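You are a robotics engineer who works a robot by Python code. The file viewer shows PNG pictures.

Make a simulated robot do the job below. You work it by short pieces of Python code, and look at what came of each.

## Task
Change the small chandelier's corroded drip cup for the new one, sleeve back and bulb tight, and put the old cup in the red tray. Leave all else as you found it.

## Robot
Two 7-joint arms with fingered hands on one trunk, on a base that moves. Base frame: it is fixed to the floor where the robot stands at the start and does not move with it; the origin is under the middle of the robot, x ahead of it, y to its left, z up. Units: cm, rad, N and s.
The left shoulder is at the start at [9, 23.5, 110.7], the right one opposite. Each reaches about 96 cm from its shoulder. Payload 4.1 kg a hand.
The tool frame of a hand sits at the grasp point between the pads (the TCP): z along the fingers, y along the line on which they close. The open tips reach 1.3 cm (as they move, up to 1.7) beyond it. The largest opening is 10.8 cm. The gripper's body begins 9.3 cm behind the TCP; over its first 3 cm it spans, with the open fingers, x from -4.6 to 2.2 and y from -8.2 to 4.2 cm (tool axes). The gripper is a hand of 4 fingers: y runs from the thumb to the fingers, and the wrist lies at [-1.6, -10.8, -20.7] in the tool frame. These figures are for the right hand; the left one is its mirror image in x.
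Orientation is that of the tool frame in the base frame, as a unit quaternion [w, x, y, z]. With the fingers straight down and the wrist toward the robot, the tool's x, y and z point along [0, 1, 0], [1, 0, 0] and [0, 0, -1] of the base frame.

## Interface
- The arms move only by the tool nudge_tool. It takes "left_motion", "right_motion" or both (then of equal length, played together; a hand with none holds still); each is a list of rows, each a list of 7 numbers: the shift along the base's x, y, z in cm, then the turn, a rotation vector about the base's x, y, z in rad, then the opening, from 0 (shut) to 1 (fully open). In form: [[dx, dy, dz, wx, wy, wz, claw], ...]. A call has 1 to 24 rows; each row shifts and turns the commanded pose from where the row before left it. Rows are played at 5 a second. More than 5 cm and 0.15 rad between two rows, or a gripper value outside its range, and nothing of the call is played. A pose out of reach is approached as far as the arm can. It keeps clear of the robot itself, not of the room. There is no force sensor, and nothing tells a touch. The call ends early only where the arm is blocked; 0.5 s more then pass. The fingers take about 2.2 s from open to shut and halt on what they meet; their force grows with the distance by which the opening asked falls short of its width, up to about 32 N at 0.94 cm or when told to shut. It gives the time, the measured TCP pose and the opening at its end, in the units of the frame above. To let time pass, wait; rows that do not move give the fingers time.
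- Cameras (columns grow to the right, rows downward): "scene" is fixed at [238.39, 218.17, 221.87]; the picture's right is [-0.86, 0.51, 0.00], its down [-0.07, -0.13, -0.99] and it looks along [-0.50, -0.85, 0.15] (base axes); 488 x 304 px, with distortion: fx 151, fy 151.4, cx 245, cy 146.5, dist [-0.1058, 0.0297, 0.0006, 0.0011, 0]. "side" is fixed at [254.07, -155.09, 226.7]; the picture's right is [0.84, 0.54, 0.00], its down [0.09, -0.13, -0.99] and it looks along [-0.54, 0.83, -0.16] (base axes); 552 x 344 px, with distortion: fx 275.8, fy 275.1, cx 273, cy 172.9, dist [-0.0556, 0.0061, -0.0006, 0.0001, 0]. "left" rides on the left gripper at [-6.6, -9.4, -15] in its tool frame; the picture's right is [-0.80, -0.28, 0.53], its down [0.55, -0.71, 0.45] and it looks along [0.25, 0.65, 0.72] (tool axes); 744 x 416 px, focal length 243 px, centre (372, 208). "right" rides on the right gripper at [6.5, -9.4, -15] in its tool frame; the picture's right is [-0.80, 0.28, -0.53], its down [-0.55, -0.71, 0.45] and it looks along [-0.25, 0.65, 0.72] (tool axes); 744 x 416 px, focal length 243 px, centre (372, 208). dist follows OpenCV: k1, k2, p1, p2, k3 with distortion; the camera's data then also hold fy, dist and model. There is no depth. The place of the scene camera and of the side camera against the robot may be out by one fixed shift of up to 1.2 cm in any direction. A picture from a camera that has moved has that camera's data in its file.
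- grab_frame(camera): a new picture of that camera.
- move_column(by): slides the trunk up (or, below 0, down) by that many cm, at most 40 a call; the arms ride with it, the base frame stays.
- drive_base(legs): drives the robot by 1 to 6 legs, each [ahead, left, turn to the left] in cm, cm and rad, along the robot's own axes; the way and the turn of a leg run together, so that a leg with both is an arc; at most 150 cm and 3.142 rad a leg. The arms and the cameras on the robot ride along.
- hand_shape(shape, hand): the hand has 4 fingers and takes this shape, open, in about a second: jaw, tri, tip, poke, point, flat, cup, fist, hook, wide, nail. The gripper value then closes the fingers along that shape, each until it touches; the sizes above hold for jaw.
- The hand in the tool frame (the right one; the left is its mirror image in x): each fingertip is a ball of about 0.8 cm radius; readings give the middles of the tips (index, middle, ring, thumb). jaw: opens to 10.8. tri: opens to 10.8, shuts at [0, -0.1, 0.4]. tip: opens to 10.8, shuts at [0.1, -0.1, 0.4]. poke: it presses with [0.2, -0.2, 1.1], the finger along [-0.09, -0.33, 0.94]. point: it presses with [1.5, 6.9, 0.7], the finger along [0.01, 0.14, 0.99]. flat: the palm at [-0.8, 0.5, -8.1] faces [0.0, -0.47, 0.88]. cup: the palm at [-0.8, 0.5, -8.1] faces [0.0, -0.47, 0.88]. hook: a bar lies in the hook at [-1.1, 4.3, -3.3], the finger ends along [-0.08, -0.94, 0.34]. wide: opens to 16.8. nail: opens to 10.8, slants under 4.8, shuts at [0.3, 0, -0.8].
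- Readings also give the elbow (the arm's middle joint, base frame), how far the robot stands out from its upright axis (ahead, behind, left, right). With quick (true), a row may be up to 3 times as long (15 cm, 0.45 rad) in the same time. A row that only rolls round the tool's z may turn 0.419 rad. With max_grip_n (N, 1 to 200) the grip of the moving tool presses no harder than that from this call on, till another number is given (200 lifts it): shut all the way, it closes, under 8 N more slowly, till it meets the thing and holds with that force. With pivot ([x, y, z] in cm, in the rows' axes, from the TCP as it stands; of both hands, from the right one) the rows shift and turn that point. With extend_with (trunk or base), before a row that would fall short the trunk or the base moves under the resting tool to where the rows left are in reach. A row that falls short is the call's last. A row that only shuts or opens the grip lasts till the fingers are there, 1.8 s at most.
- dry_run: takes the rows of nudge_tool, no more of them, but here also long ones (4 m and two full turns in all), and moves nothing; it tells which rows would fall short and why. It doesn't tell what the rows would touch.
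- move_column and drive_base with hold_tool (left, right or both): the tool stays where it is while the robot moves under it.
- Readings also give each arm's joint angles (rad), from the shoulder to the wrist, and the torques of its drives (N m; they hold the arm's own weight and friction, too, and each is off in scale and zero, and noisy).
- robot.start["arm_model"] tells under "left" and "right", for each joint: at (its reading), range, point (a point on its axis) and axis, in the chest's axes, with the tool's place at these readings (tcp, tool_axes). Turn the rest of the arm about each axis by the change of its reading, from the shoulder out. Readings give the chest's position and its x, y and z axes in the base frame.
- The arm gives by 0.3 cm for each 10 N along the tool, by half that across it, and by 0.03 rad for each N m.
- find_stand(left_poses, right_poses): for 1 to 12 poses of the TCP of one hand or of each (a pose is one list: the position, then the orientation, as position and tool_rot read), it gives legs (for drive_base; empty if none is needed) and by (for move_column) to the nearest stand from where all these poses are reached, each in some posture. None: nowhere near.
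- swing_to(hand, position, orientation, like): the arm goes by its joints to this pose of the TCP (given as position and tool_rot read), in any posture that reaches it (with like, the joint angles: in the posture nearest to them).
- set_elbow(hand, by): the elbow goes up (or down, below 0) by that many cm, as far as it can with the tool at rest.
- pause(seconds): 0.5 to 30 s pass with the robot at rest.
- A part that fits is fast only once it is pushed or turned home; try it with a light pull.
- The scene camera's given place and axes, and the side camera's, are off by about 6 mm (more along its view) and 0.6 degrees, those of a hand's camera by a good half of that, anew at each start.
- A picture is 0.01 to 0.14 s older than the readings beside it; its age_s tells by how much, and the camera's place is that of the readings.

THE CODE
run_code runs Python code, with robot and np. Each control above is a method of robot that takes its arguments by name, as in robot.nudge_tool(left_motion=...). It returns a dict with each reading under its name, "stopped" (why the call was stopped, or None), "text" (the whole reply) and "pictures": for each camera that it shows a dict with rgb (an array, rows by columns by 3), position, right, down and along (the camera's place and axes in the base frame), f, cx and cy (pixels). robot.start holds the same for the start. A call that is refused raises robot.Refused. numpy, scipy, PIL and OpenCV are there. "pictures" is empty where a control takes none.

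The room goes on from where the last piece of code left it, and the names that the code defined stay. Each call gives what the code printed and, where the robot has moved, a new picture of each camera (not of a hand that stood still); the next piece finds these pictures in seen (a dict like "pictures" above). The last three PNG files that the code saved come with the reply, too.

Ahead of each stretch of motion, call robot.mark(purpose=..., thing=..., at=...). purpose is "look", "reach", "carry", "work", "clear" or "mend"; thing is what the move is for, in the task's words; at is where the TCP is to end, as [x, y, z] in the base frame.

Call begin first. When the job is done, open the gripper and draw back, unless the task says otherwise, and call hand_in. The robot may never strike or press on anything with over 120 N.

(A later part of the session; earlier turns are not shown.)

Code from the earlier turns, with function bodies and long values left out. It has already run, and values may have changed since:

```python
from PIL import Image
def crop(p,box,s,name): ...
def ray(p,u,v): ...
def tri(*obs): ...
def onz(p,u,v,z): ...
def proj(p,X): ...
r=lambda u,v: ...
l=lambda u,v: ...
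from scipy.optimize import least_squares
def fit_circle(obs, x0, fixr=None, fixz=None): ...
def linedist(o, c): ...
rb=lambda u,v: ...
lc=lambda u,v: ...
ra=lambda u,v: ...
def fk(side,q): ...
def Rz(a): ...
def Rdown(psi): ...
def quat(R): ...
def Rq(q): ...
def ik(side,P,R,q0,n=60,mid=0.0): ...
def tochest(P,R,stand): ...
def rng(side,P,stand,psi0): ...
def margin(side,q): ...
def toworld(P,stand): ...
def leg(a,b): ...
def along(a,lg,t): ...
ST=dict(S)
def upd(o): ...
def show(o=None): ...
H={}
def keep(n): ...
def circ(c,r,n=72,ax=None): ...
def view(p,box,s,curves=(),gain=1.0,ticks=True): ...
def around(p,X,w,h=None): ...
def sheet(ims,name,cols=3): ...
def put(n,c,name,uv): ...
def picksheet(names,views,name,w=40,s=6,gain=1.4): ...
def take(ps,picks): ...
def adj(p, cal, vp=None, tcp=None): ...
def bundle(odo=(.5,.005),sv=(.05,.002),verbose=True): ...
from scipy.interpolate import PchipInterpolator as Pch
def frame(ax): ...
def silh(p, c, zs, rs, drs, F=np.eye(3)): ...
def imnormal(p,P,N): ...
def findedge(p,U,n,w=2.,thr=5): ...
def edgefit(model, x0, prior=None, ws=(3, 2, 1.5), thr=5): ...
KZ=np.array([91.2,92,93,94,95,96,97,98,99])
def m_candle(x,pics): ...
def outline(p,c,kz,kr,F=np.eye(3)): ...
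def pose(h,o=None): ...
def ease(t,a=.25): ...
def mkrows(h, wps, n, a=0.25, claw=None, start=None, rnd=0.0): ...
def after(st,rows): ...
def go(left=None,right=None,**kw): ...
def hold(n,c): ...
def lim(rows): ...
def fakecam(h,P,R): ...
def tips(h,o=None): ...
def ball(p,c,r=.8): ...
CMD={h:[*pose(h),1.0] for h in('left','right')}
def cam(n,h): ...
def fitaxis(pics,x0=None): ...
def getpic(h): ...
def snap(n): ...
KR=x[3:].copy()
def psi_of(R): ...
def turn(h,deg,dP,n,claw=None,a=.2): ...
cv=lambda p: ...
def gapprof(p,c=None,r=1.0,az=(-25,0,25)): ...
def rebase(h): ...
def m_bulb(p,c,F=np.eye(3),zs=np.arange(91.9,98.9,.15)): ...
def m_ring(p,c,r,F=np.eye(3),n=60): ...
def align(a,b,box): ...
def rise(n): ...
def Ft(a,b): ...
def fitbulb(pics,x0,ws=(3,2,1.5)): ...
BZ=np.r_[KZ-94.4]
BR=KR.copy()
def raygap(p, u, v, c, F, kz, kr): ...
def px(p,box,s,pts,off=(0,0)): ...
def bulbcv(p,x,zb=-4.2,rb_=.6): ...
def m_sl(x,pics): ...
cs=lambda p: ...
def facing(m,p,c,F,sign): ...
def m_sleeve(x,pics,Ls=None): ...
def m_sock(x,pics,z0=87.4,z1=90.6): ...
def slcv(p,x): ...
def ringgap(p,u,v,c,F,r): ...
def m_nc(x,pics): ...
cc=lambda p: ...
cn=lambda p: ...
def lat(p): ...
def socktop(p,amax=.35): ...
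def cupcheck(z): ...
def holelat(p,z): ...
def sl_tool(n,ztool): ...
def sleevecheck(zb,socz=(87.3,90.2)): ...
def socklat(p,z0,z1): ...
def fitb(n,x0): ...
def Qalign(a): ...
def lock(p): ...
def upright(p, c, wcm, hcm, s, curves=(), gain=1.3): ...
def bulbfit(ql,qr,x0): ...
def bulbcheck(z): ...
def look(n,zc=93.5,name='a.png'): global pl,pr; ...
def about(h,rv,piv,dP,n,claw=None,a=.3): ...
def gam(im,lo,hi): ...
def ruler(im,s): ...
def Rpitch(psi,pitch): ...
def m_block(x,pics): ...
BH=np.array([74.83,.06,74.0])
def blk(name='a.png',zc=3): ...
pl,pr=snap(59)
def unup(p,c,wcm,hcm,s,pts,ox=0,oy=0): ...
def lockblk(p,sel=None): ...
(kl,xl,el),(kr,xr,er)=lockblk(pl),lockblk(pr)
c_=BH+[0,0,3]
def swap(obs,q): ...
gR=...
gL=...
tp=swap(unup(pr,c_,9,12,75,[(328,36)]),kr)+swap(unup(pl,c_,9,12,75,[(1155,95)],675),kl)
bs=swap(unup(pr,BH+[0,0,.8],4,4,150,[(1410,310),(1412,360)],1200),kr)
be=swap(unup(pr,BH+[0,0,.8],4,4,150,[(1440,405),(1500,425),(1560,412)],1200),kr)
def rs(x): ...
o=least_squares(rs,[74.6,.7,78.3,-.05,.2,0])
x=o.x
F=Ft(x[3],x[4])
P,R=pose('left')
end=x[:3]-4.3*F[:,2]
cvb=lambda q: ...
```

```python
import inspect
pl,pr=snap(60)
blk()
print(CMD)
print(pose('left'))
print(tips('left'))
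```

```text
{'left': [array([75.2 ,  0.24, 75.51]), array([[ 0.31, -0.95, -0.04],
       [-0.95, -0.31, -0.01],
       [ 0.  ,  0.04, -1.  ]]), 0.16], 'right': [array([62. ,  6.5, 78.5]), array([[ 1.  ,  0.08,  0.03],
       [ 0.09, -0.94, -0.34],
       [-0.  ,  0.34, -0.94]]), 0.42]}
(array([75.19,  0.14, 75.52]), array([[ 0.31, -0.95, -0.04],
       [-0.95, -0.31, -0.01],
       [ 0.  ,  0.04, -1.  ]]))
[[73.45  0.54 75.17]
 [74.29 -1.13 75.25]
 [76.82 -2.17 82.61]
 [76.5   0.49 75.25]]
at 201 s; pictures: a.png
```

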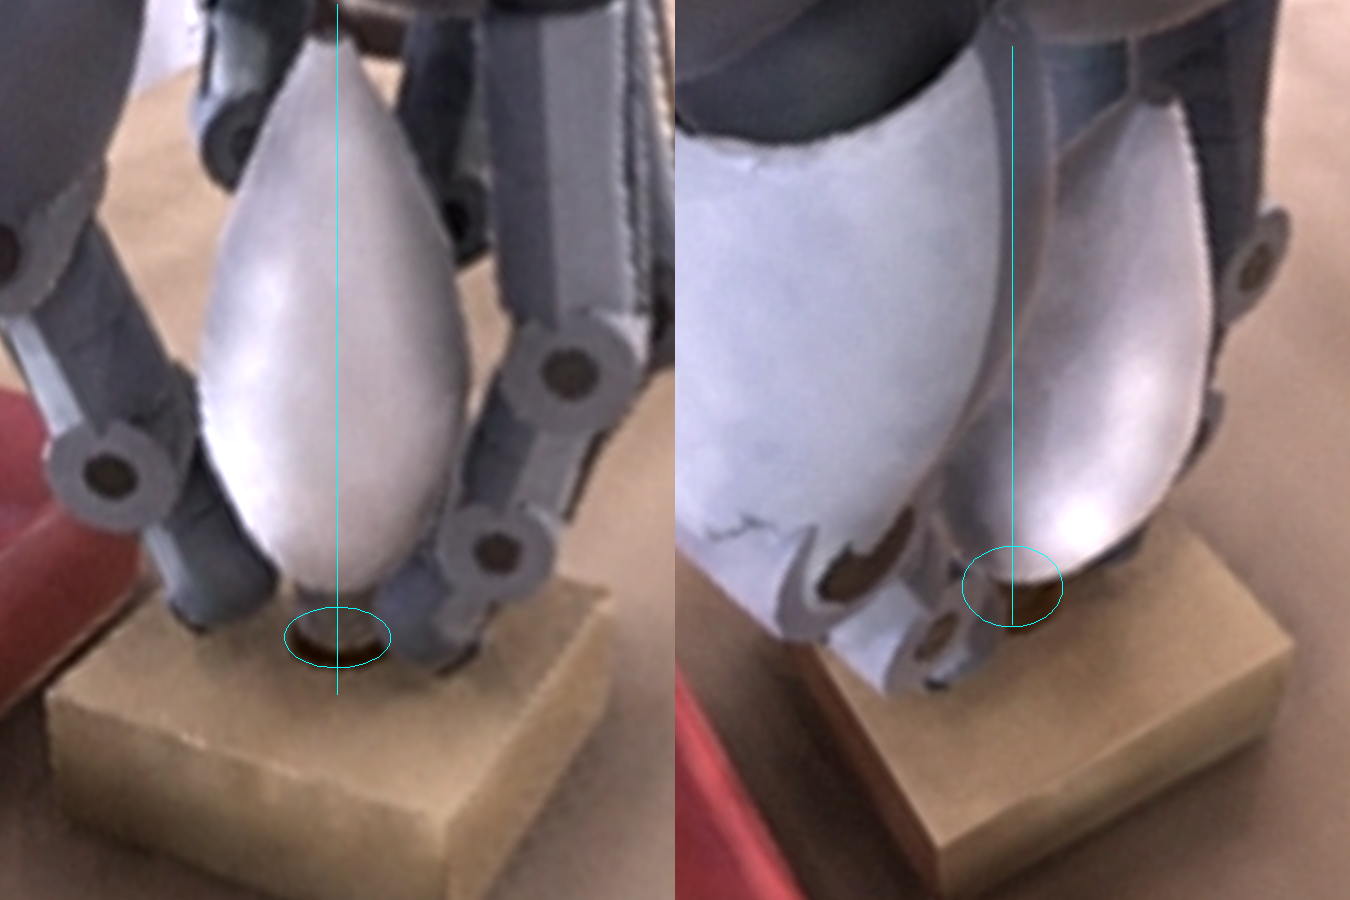

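```python
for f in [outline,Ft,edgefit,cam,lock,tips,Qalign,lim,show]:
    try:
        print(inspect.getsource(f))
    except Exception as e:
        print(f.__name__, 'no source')
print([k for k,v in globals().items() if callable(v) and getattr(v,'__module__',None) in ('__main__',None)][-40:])
print(BZ,BR)
ims=[]
for n in (56,57,58,59):
    if n in H:
        st=H[n]['st']; 
        print(n,{k:st[k] for k in st if 'left' in k and ('tip' in k or 'open' in k or 'pos' in k)})
        ims.append(upright(cam(n,'left'),BH+[0,0,4],6,12,55,[circ(BH,.75),[BH-[0,0,1],BH+[0,0,9]]],1.8))
for n in (56,57,58,59):
    if n in H: ims.append(upright(cam(n,'right'),BH+[0,0,4],6,12,55,[circ(BH,.75),[BH-[0,0,1],BH+[0,0,9]]],1.8))
sheet(ims,'a.png',4)
```

```text
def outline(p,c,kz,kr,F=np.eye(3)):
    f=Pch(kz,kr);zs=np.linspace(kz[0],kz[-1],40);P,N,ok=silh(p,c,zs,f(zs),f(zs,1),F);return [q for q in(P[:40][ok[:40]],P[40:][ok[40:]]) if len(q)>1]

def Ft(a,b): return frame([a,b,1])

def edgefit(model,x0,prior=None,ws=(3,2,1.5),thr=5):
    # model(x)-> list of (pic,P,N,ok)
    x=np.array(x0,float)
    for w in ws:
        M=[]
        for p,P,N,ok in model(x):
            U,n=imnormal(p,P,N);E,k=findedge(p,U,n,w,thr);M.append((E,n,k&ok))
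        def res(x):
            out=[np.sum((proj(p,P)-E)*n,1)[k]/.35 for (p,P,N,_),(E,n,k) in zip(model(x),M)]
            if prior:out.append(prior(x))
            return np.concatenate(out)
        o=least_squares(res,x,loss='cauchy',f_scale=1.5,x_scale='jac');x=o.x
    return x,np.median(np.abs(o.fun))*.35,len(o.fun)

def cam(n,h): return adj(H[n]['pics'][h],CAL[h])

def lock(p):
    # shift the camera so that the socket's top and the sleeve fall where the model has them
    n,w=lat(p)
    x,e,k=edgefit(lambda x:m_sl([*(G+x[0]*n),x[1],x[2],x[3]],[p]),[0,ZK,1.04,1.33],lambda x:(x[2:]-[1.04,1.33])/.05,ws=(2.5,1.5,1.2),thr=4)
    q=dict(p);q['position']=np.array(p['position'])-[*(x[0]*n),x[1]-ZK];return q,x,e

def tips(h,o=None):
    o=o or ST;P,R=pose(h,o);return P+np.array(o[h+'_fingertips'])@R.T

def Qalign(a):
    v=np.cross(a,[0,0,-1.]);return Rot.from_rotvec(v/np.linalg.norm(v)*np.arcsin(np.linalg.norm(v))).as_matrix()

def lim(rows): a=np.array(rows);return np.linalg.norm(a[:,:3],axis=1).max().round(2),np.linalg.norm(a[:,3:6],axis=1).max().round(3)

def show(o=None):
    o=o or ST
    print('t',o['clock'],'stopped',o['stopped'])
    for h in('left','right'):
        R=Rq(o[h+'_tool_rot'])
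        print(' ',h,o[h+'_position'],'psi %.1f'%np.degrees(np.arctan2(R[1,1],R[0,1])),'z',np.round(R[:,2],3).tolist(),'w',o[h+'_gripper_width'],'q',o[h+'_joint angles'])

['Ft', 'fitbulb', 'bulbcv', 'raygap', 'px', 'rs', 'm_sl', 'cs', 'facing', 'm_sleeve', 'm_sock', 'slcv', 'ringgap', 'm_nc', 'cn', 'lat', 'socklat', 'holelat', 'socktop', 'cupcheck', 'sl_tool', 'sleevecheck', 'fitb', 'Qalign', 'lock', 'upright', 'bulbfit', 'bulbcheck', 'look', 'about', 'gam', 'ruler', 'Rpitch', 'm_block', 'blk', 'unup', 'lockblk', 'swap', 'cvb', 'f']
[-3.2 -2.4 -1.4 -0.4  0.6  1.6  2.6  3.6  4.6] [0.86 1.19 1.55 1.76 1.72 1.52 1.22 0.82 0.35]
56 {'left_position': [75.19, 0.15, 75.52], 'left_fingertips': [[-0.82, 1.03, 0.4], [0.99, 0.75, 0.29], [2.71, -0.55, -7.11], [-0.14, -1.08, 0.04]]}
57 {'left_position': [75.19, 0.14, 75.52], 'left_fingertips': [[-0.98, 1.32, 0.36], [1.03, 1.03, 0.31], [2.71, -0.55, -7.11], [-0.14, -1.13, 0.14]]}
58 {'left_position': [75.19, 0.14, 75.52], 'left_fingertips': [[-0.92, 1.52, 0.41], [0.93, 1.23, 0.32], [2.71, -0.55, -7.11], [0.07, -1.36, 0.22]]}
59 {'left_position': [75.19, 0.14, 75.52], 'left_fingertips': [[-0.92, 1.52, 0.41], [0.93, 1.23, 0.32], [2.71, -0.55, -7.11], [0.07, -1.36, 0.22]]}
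at 201 s; pictures: a.png
```

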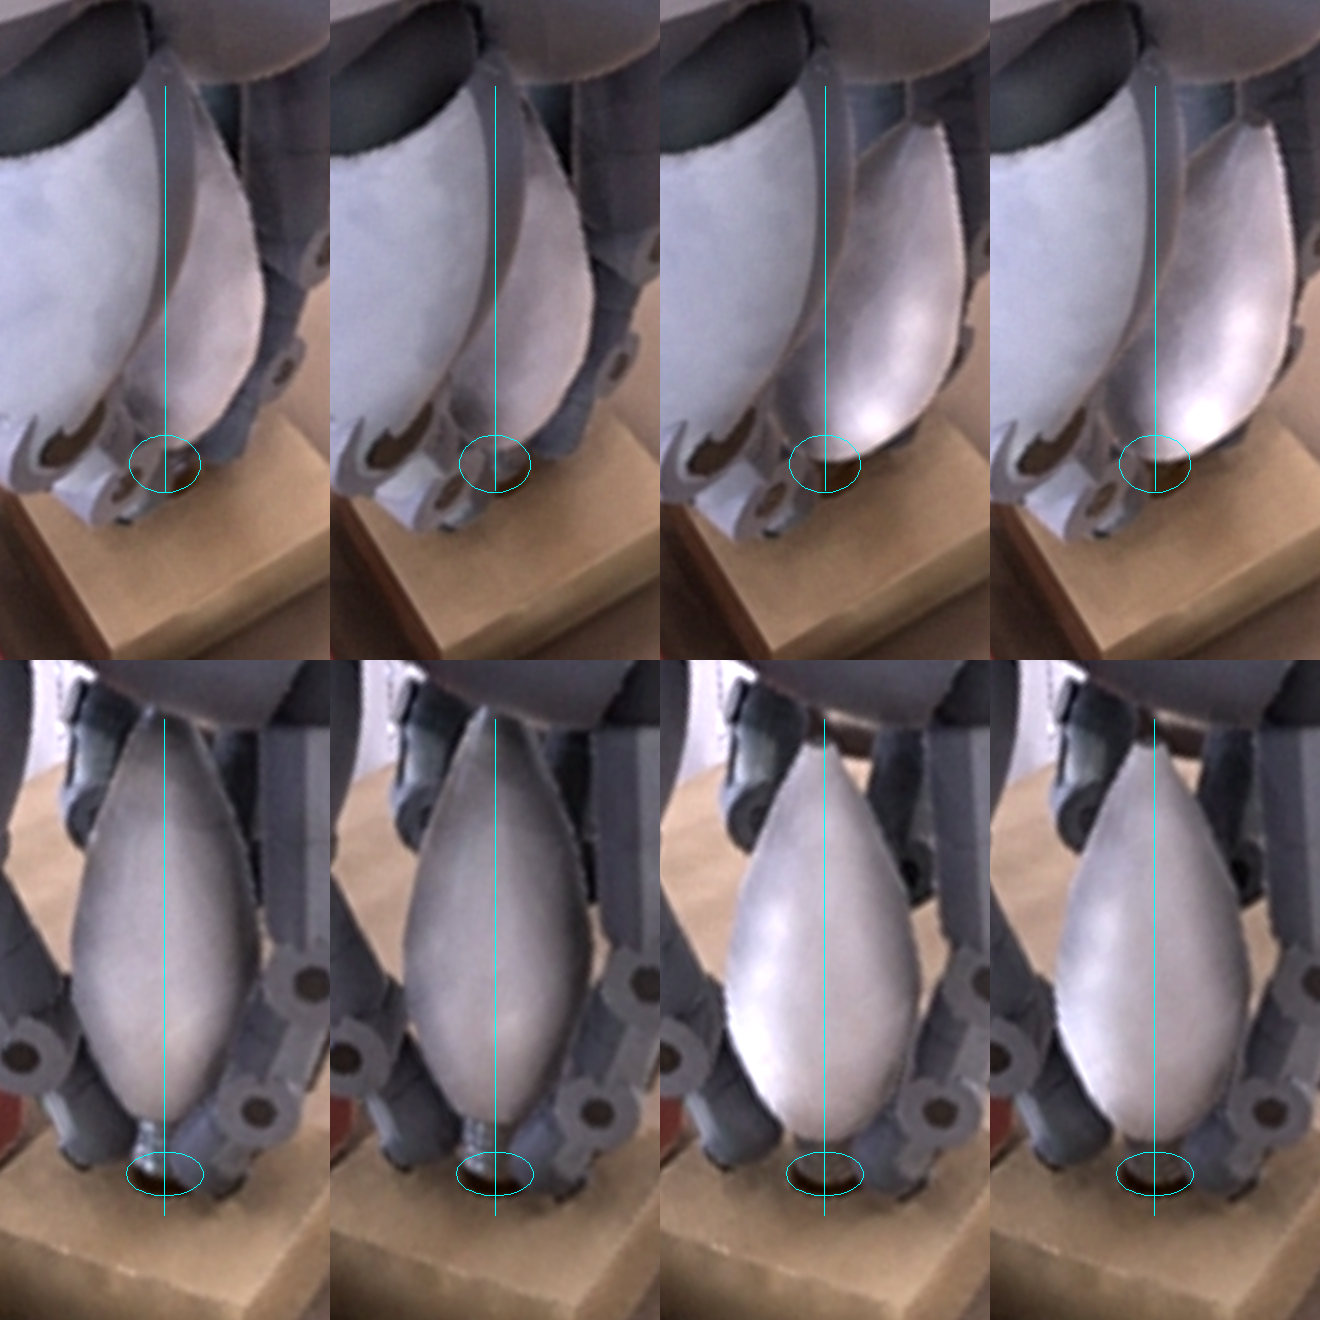

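```python
E=np.array([74.93,-0.11,74.22])
piv=E+(CMD['left'][0]-pose('left')[0])
rows=about('left',np.radians(8)*np.array([.963,.27,0]),piv,[-.08,.2,.03],6)
print(lim(rows),after(CMD['left'],rows)[0])
d=robot.dry_run(left_motion=rows);print(d['text'][:400])
robot.mark(purpose='mend',thing='bulb',at=[float(v) for v in after(CMD['left'],rows)[0]])
go(rows)
print(tips('left'),ST['left_fingertips'])
pl,pr=snap(61);blk()
```

```text
(np.float64(0.01), np.float64(0.033)) [75.17  0.27 75.55]
every row is in reach
left fingertips at the last pose, as now bent (base frame): [[73.5, 0.5, 75.3], [74.3, -1.2, 75.1], [77.0, -3.1, 82.2], [76.4, 0.5, 75.3]]
left meas-cmd [-0.05 -0.31  0.08] [-0.22  0.09  0.14]
t 202.4 stopped None
  left [75.12, -0.04, 75.63] psi -161.6 z [-0.078, 0.118, -0.99] w 1.67 q [1.145, 0.789, -1.791, 1.869, 0.817, -0.328, 0.586]
  right [61.89, 6.73, 78.35] psi -85.3 z [0.028, -0.34, -0.94] w 4.45 q [1.74, 0.026, -2.56, 2.182, -2.866, 1.569, -0.12]
[[73.31  0.5  75.41]
 [74.22 -1.27 75.23]
 [77.03 -3.25 82.28]
 [76.41  0.35 75.35]] [[-1.04, 1.54, 0.42], [0.93, 1.23, 0.32], [2.71, -0.55, -7.11], [0.07, -1.36, 0.22]]
at 202 s; pictures: scene, left, side, a.png
```

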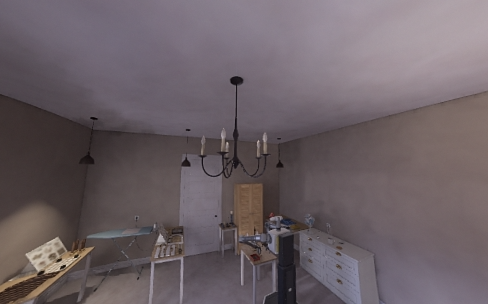

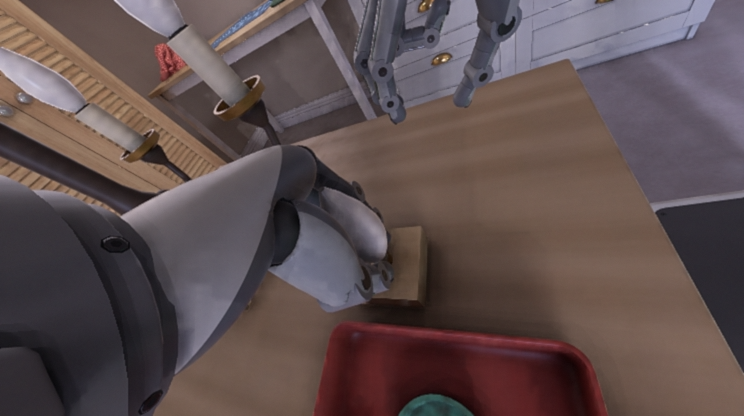

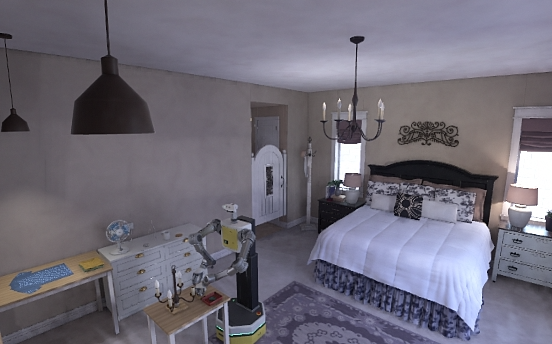

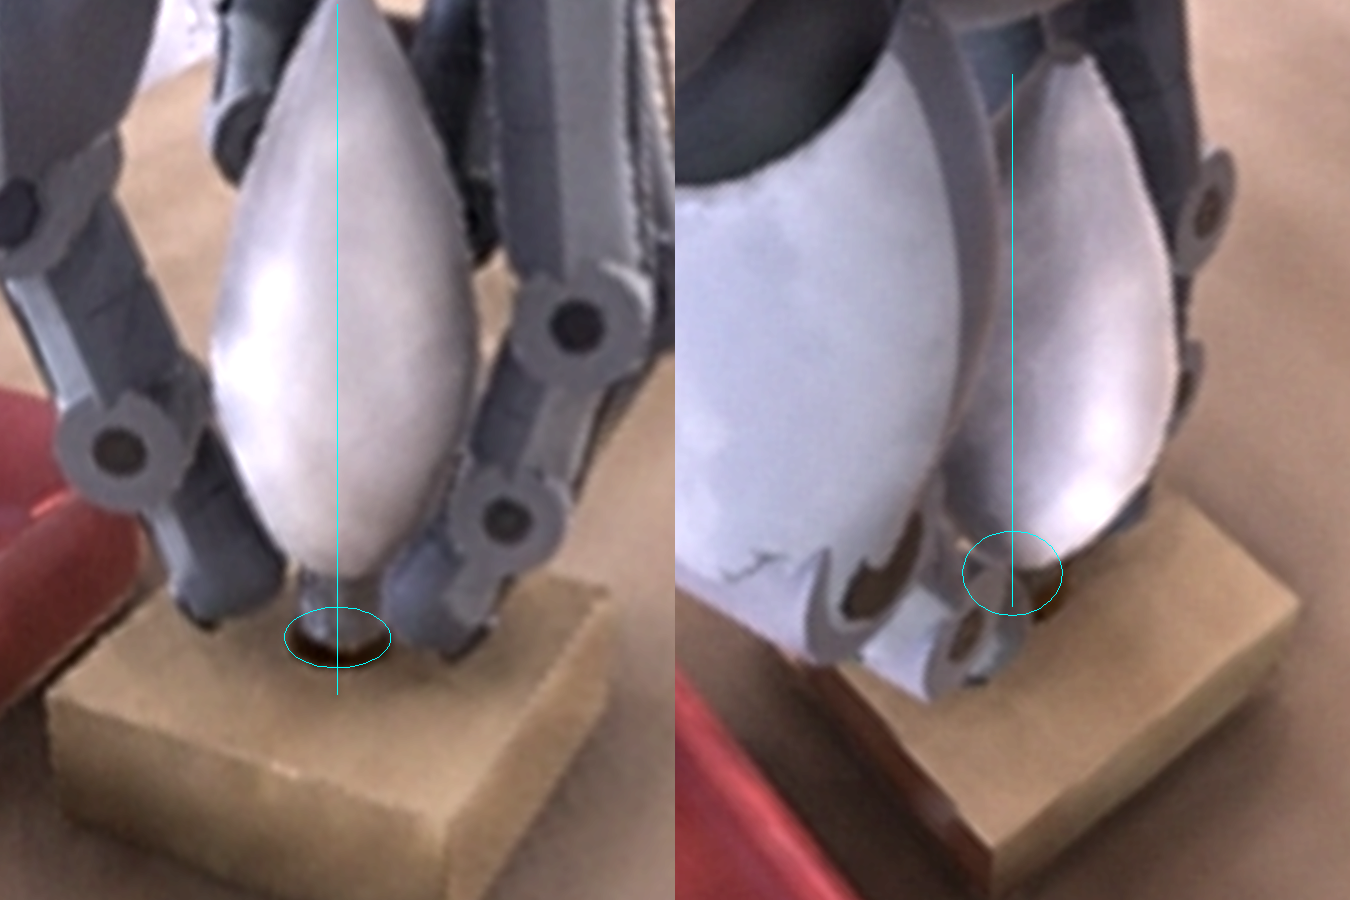

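```python
ql,xl,el=lockblk(pl);qr,xr,er=lockblk(pr);print(xl,el,xr,er)
sheet([upright(q,BH+[0,0,.6],4,4,170,[circ(BH,.75)] if k else [],2.2) for k in (0,1) for q in (qr,ql)],'a.png',2)
```

```text
[-0.12 73.7 ] 0.27475131316095597 [-0.05 73.96] 0.30078147074324013
at 202 s; pictures: a.png
```

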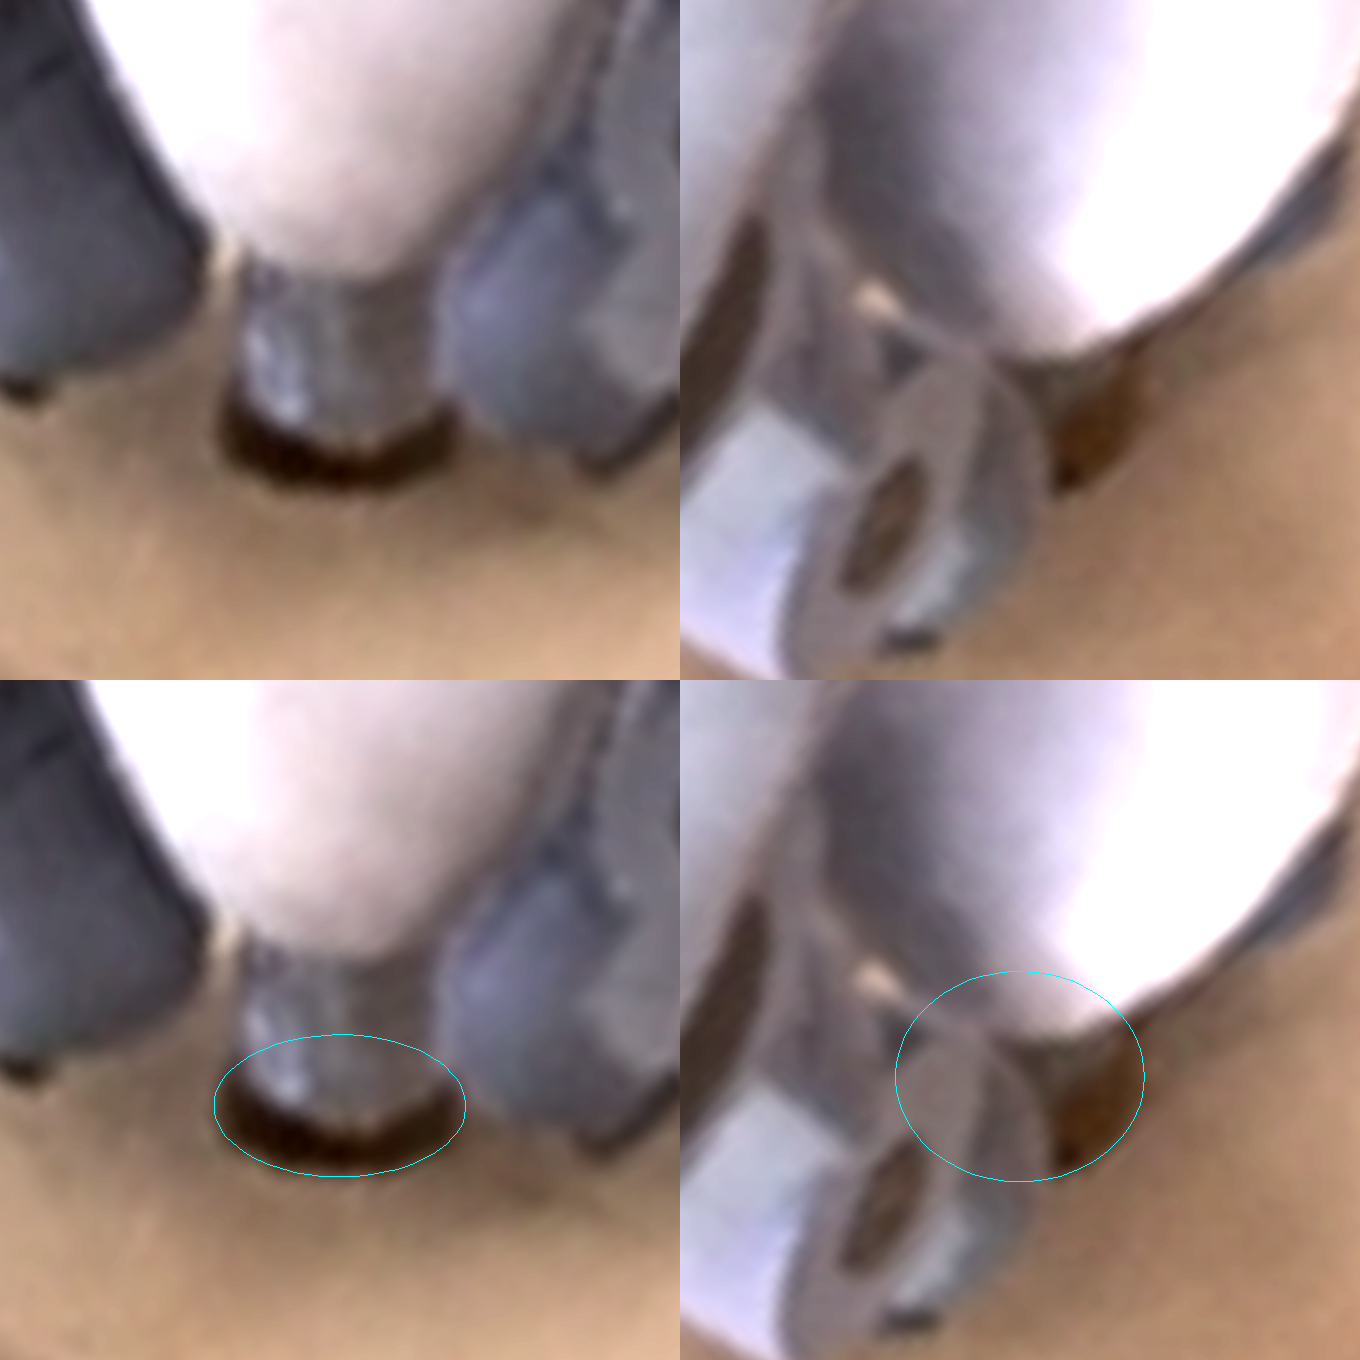

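```python
rows=turn('left',0,[-.02,.2,-.08],2)
robot.mark(purpose='mend',thing='bulb',at=[float(v) for v in after(CMD['left'],rows)[0]])
go(rows)
print(tips('left'),ST['left_fingertips'])
def blkz(n,name='a.png'):
    global pl,pr
    pl,pr=snap(n)
    ql,xl,el=lockblk(pl);qr,xr,er=lockblk(pr);print(xl,el,xr,er)
    a=[upright(q,BH+[0,0,.6],4,4,170,[],2.2) for q in (qr,ql)]
    b=[upright(q,BH+[0,0,3.5],680/75,10,75,[circ(BH,.75),[BH-[0,0,1],BH+[0,0,9]]],1.8) for q in (qr,ql)]
    im=Image.new('RGB',(1360,680+750))
    for i in range(2): im.paste(a[i],(680*i,0)); im.paste(b[i],(680*i,680))
    im.save(name);return ql,qr
ql,qr=blkz(62)
```

```text
left meas-cmd [ 0.05 -0.29  0.05] [ 0.05 -0.11  0.02]
t 203.3 stopped None
  left [75.2, 0.18, 75.52] psi -161.7 z [-0.074, 0.122, -0.99] w 1.67 q [1.138, 0.791, -1.787, 1.874, 0.808, -0.333, 0.59]
  right [61.89, 6.73, 78.35] psi -85.3 z [0.028, -0.34, -0.94] w 4.45 q [1.74, 0.026, -2.56, 2.182, -2.866, 1.569, -0.12]
[[73.49  0.55 75.28]
 [74.29 -1.04 75.11]
 [77.08 -3.07 82.16]
 [76.5   0.57 75.25]] [[-0.84, 1.5, 0.41], [0.93, 1.23, 0.32], [2.71, -0.55, -7.11], [0.07, -1.36, 0.22]]
[-0.08 73.66] 0.43449992012456684 [-0.09 73.97] 0.4616326299587448
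at 203 s; pictures: scene, side, a.png
```

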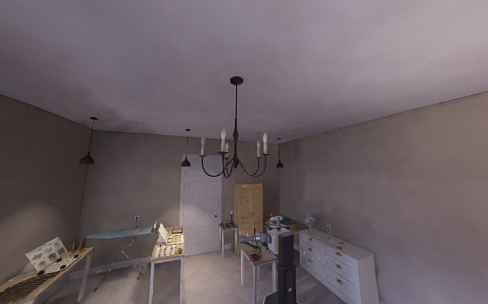

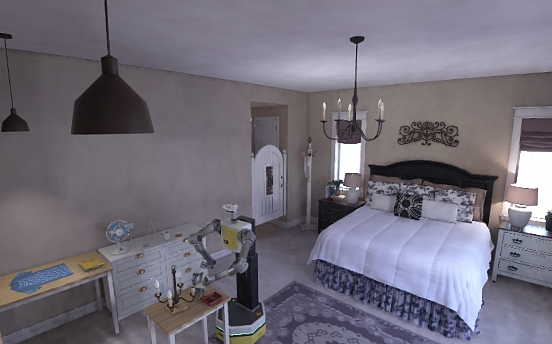

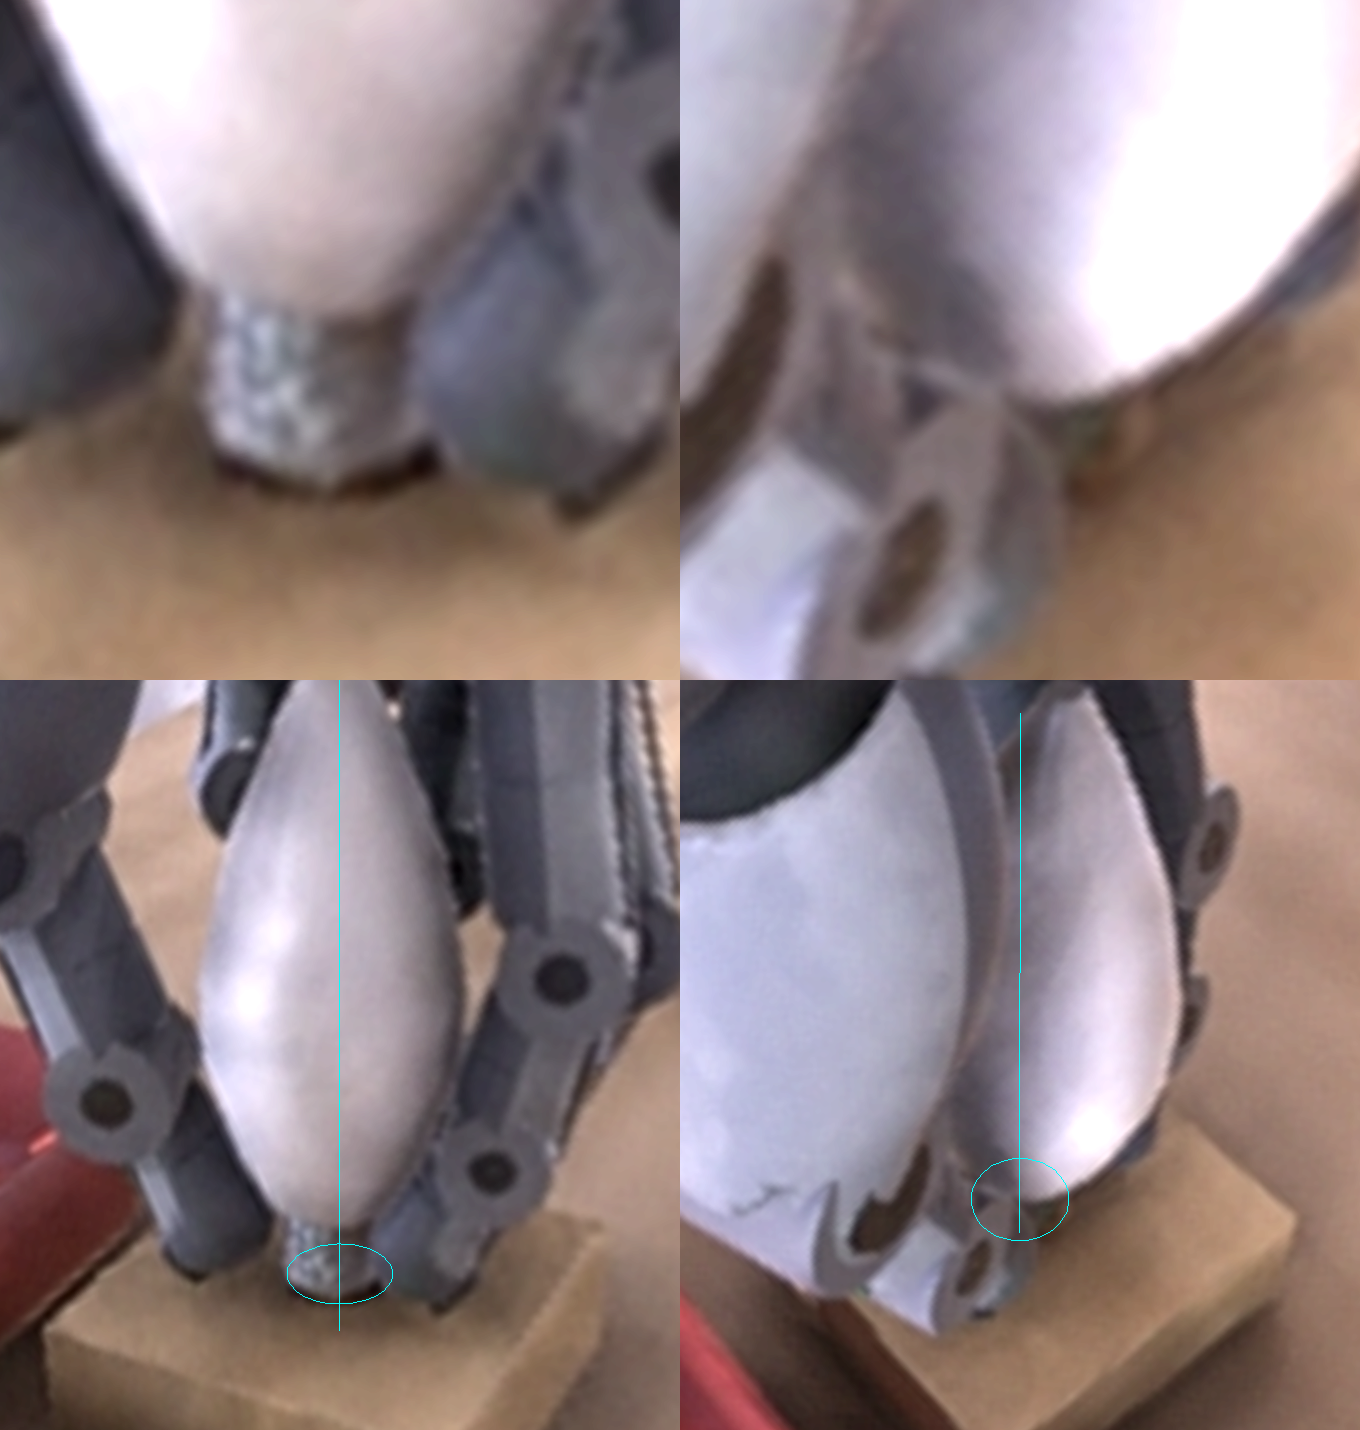

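```python
rows=turn('left',0,[-.14,-.05,0],1)+hold(2,.16)+hold(1,.195)
robot.mark(purpose='mend',thing='bulb',at=[float(v) for v in after(CMD['left'],rows)[0]])
go(rows)
print(tips('left'),ST['left_fingertips'])
ql,qr=blkz(63)
```

```text
left meas-cmd [ 0.06 -0.13  0.1 ] [ 0.05 -0.11  0.02]
t 204.3 stopped None
  left [75.07, 0.29, 75.57] psi -161.7 z [-0.074, 0.122, -0.99] w 1.91 q [1.138, 0.785, -1.785, 1.871, 0.808, -0.337, 0.592]
  right [61.89, 6.73, 78.35] psi -85.3 z [0.028, -0.34, -0.94] w 4.45 q [1.74, 0.026, -2.56, 2.182, -2.866, 1.569, -0.12]
[[73.24  0.75 75.34]
 [73.95 -1.07 75.17]
 [76.95 -2.96 82.21]
 [76.43  0.78 75.35]] [[-0.96, 1.59, 0.42], [0.99, 1.48, 0.31], [2.71, -0.55, -7.11], [-0.01, -1.45, 0.18]]
[-0.04 73.9 ] 0.35075421974554205 [-0.06 73.95] 0.4202758236747316
at 204 s; pictures: scene, side, a.png
```

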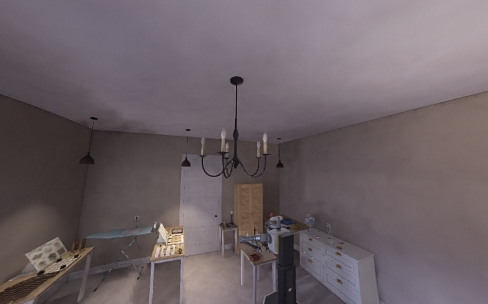

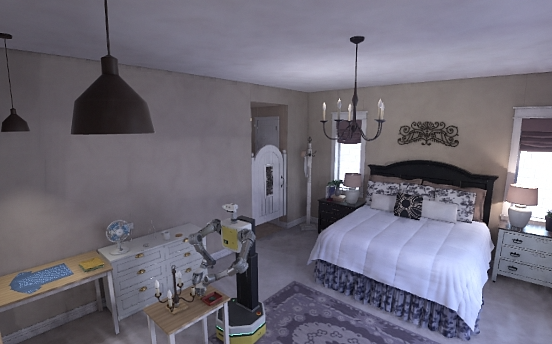

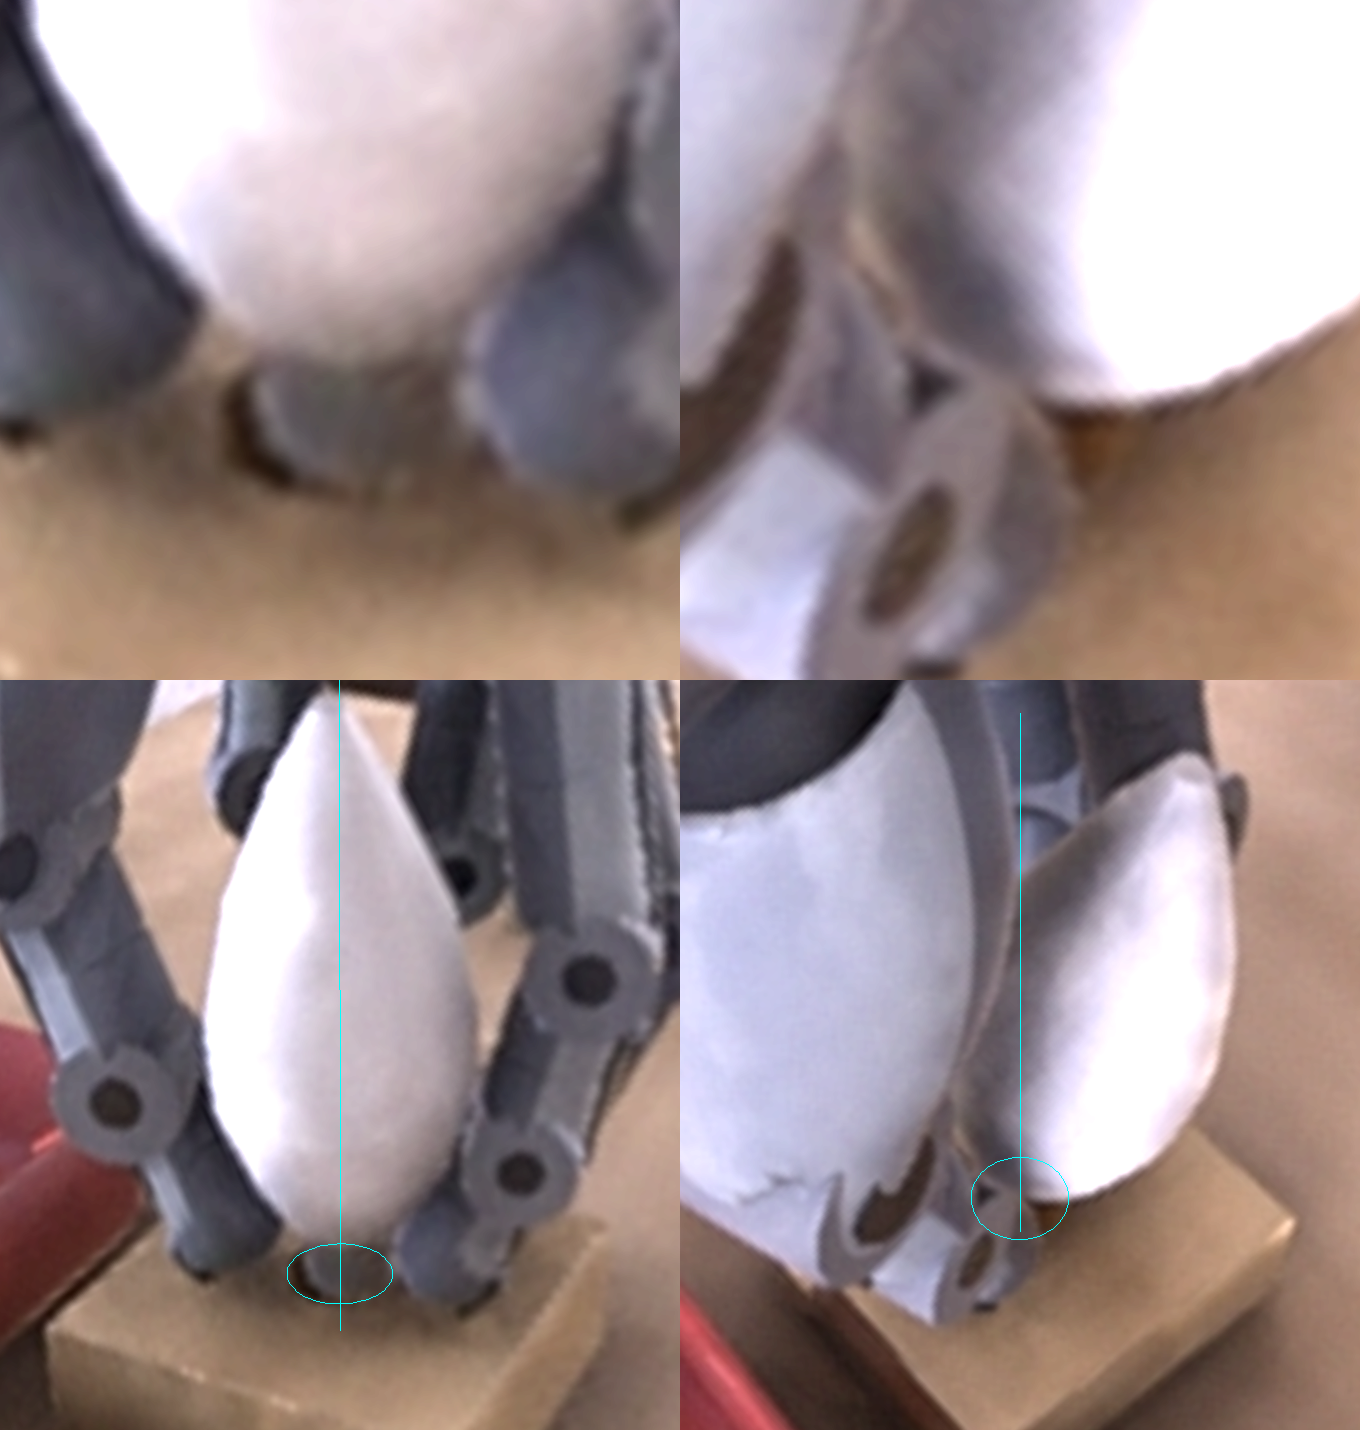

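```python
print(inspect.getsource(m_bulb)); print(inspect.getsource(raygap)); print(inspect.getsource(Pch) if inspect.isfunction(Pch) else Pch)
sheet([upright(q,BH+[0,0,4.5],9,13,75,[],1.3) for q in (qr,ql)],'a.png',2)
sheet([upright(q,BH+[0,0,.3],3,3,226,[],g) for g in (2.,3.5) for q in (qr,ql)],'b.png',2)
print(qr['position'],ql['position'])
```

```text
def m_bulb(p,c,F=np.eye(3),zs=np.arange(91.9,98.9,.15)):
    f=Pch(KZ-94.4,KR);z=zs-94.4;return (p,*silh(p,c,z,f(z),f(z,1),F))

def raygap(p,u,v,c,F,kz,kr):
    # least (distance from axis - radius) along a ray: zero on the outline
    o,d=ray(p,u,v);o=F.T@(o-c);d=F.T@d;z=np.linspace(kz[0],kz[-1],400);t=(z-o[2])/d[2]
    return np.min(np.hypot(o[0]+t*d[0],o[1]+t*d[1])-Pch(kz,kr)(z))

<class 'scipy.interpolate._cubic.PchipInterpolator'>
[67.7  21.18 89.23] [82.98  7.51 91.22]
at 204 s; pictures: a.png, b.png
```

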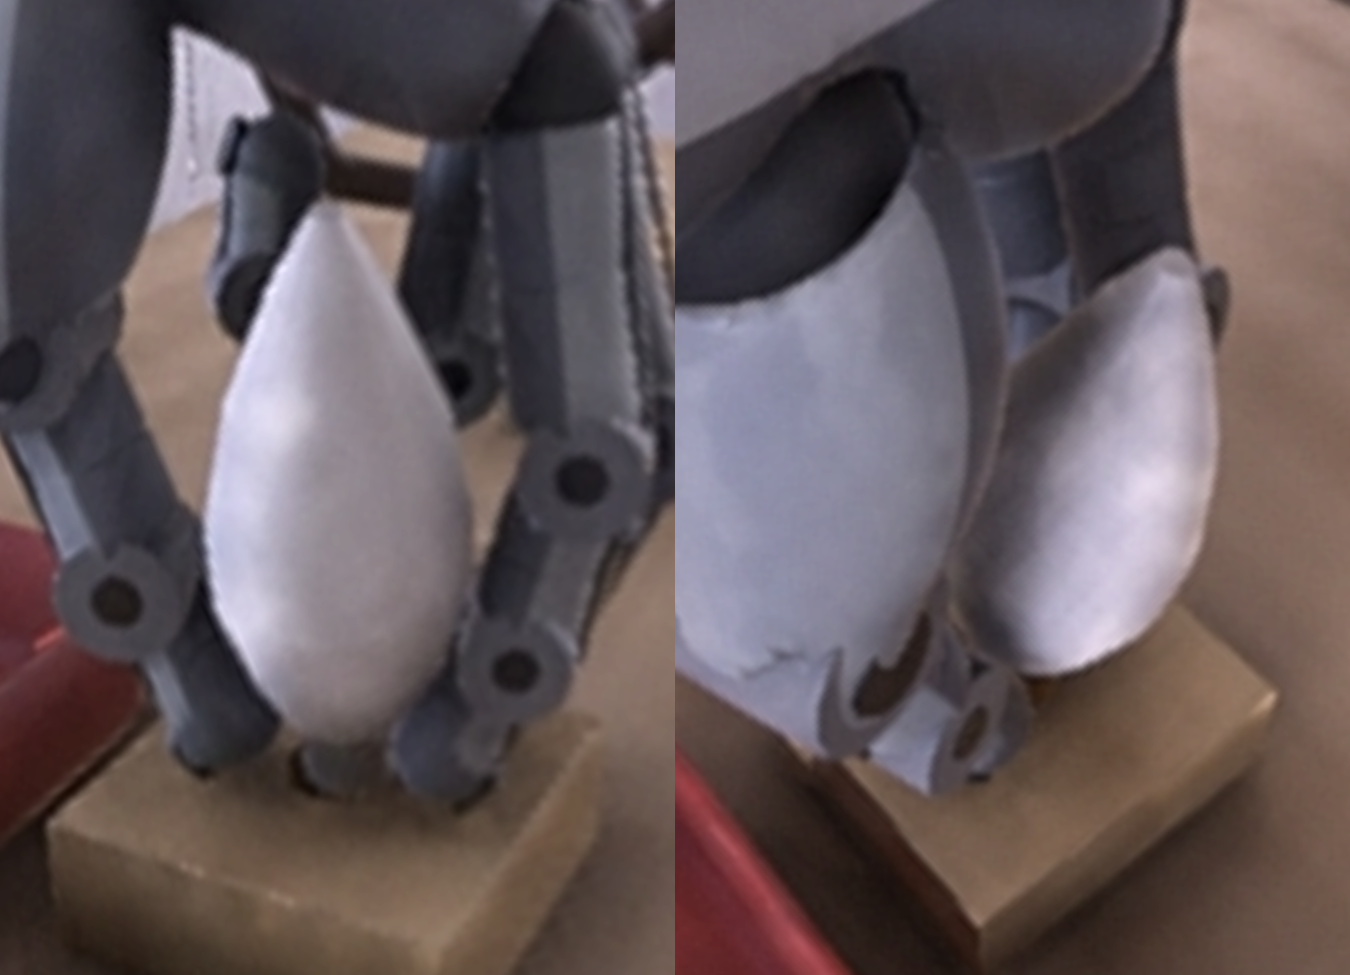

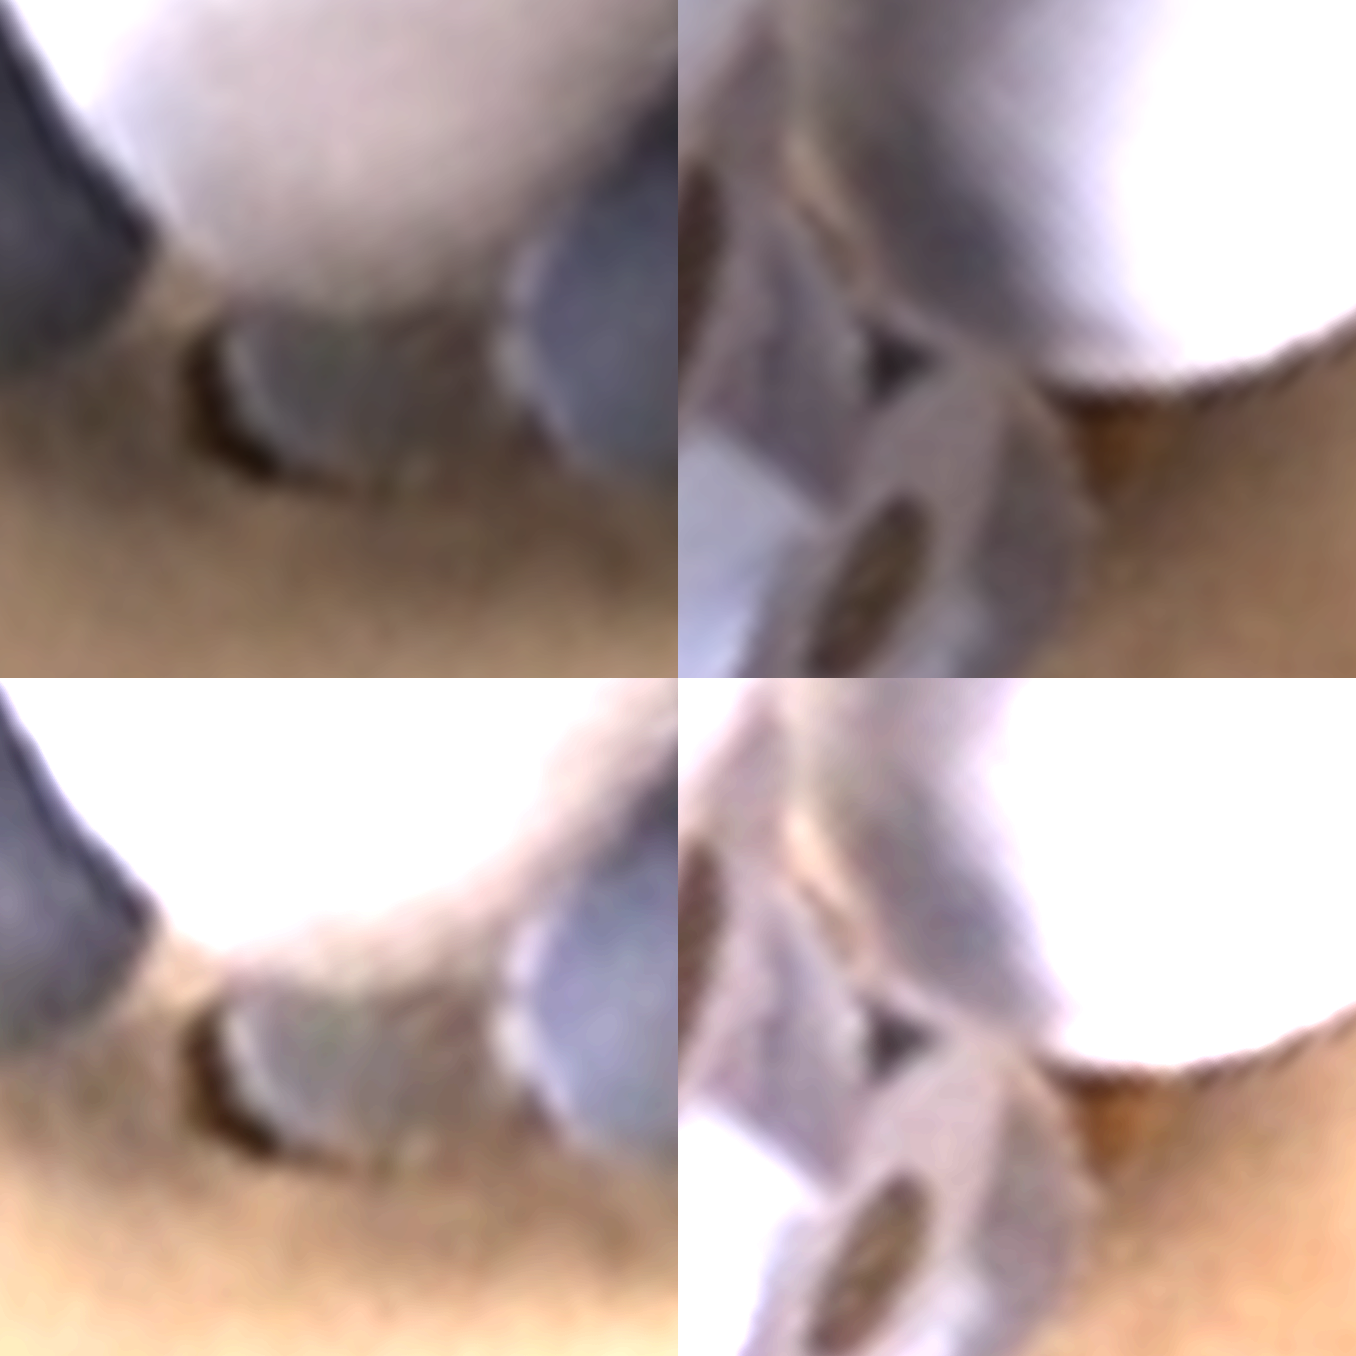

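```python
c0=BH+[0,0,4.5]
obsR=unup(qr,c0,9,13,75,[(205,520),(210,450),(228,395),(262,310),(300,228),(350,222),(400,305),(445,405),(468,490),(472,540),(218,620),(245,680),(280,722),(410,708),(447,650),(340,743)])
obsL=unup(ql,c0,9,13,75,[(1218,440),(1215,350),(1203,285),(1205,550),(1178,600),(1130,650),(1050,676),(985,650),(955,600),(1060,325),(1110,285),(1150,255)],ox=675)
print(KZ,KR)
kz=np.array(KZ)-94.4;kr=np.array(KR)
def fitpts(obs,x0):
    o=least_squares(lambda x:[raygap(p,u,v,x[:3],Ft(x[3],x[4]),kz,kr) for p,u,v in obs],x0,loss='soft_l1',f_scale=.05);return o.x,o.fun
x,f=fitpts(obsR+obsL,[74.6,1.4,78.1,0,.3]);F=Ft(x[3],x[4]);print(x,f)
ax=F[:,2];print('axis',ax,np.degrees(np.arccos(ax[2])));end=x[:3]-4.3*ax;print('end-hole',end-BH)
sheet([upright(q,c0,9,13,75,outline(q,x[:3],kz,kr,F)+[circ(end,.6,36,F),circ(BH,.75)],1.6) for q in (qr,ql)],'a.png',2)
```

```text
[91.2 92.  93.  94.  95.  96.  97.  98.  99. ] [0.86 1.19 1.55 1.76 1.72 1.52 1.22 0.82 0.35]
[74.55  0.86 78.23 -0.05  0.22] [-0.03  0.   -0.05 -0.07 -0.05 -0.08 -0.06 -0.05 -0.04 -0.02  0.01  0.08  0.02 -0.04  0.   -0.21 -0.04 -0.   -0.    0.02 -0.01  0.01 -0.06 -0.15 -0.11 -0.01
  0.02  0.07]
axis [-0.05  0.21  0.98] 12.688885497927938
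end-hole [-0.08 -0.13  0.03]
at 204 s; pictures: a.png
```

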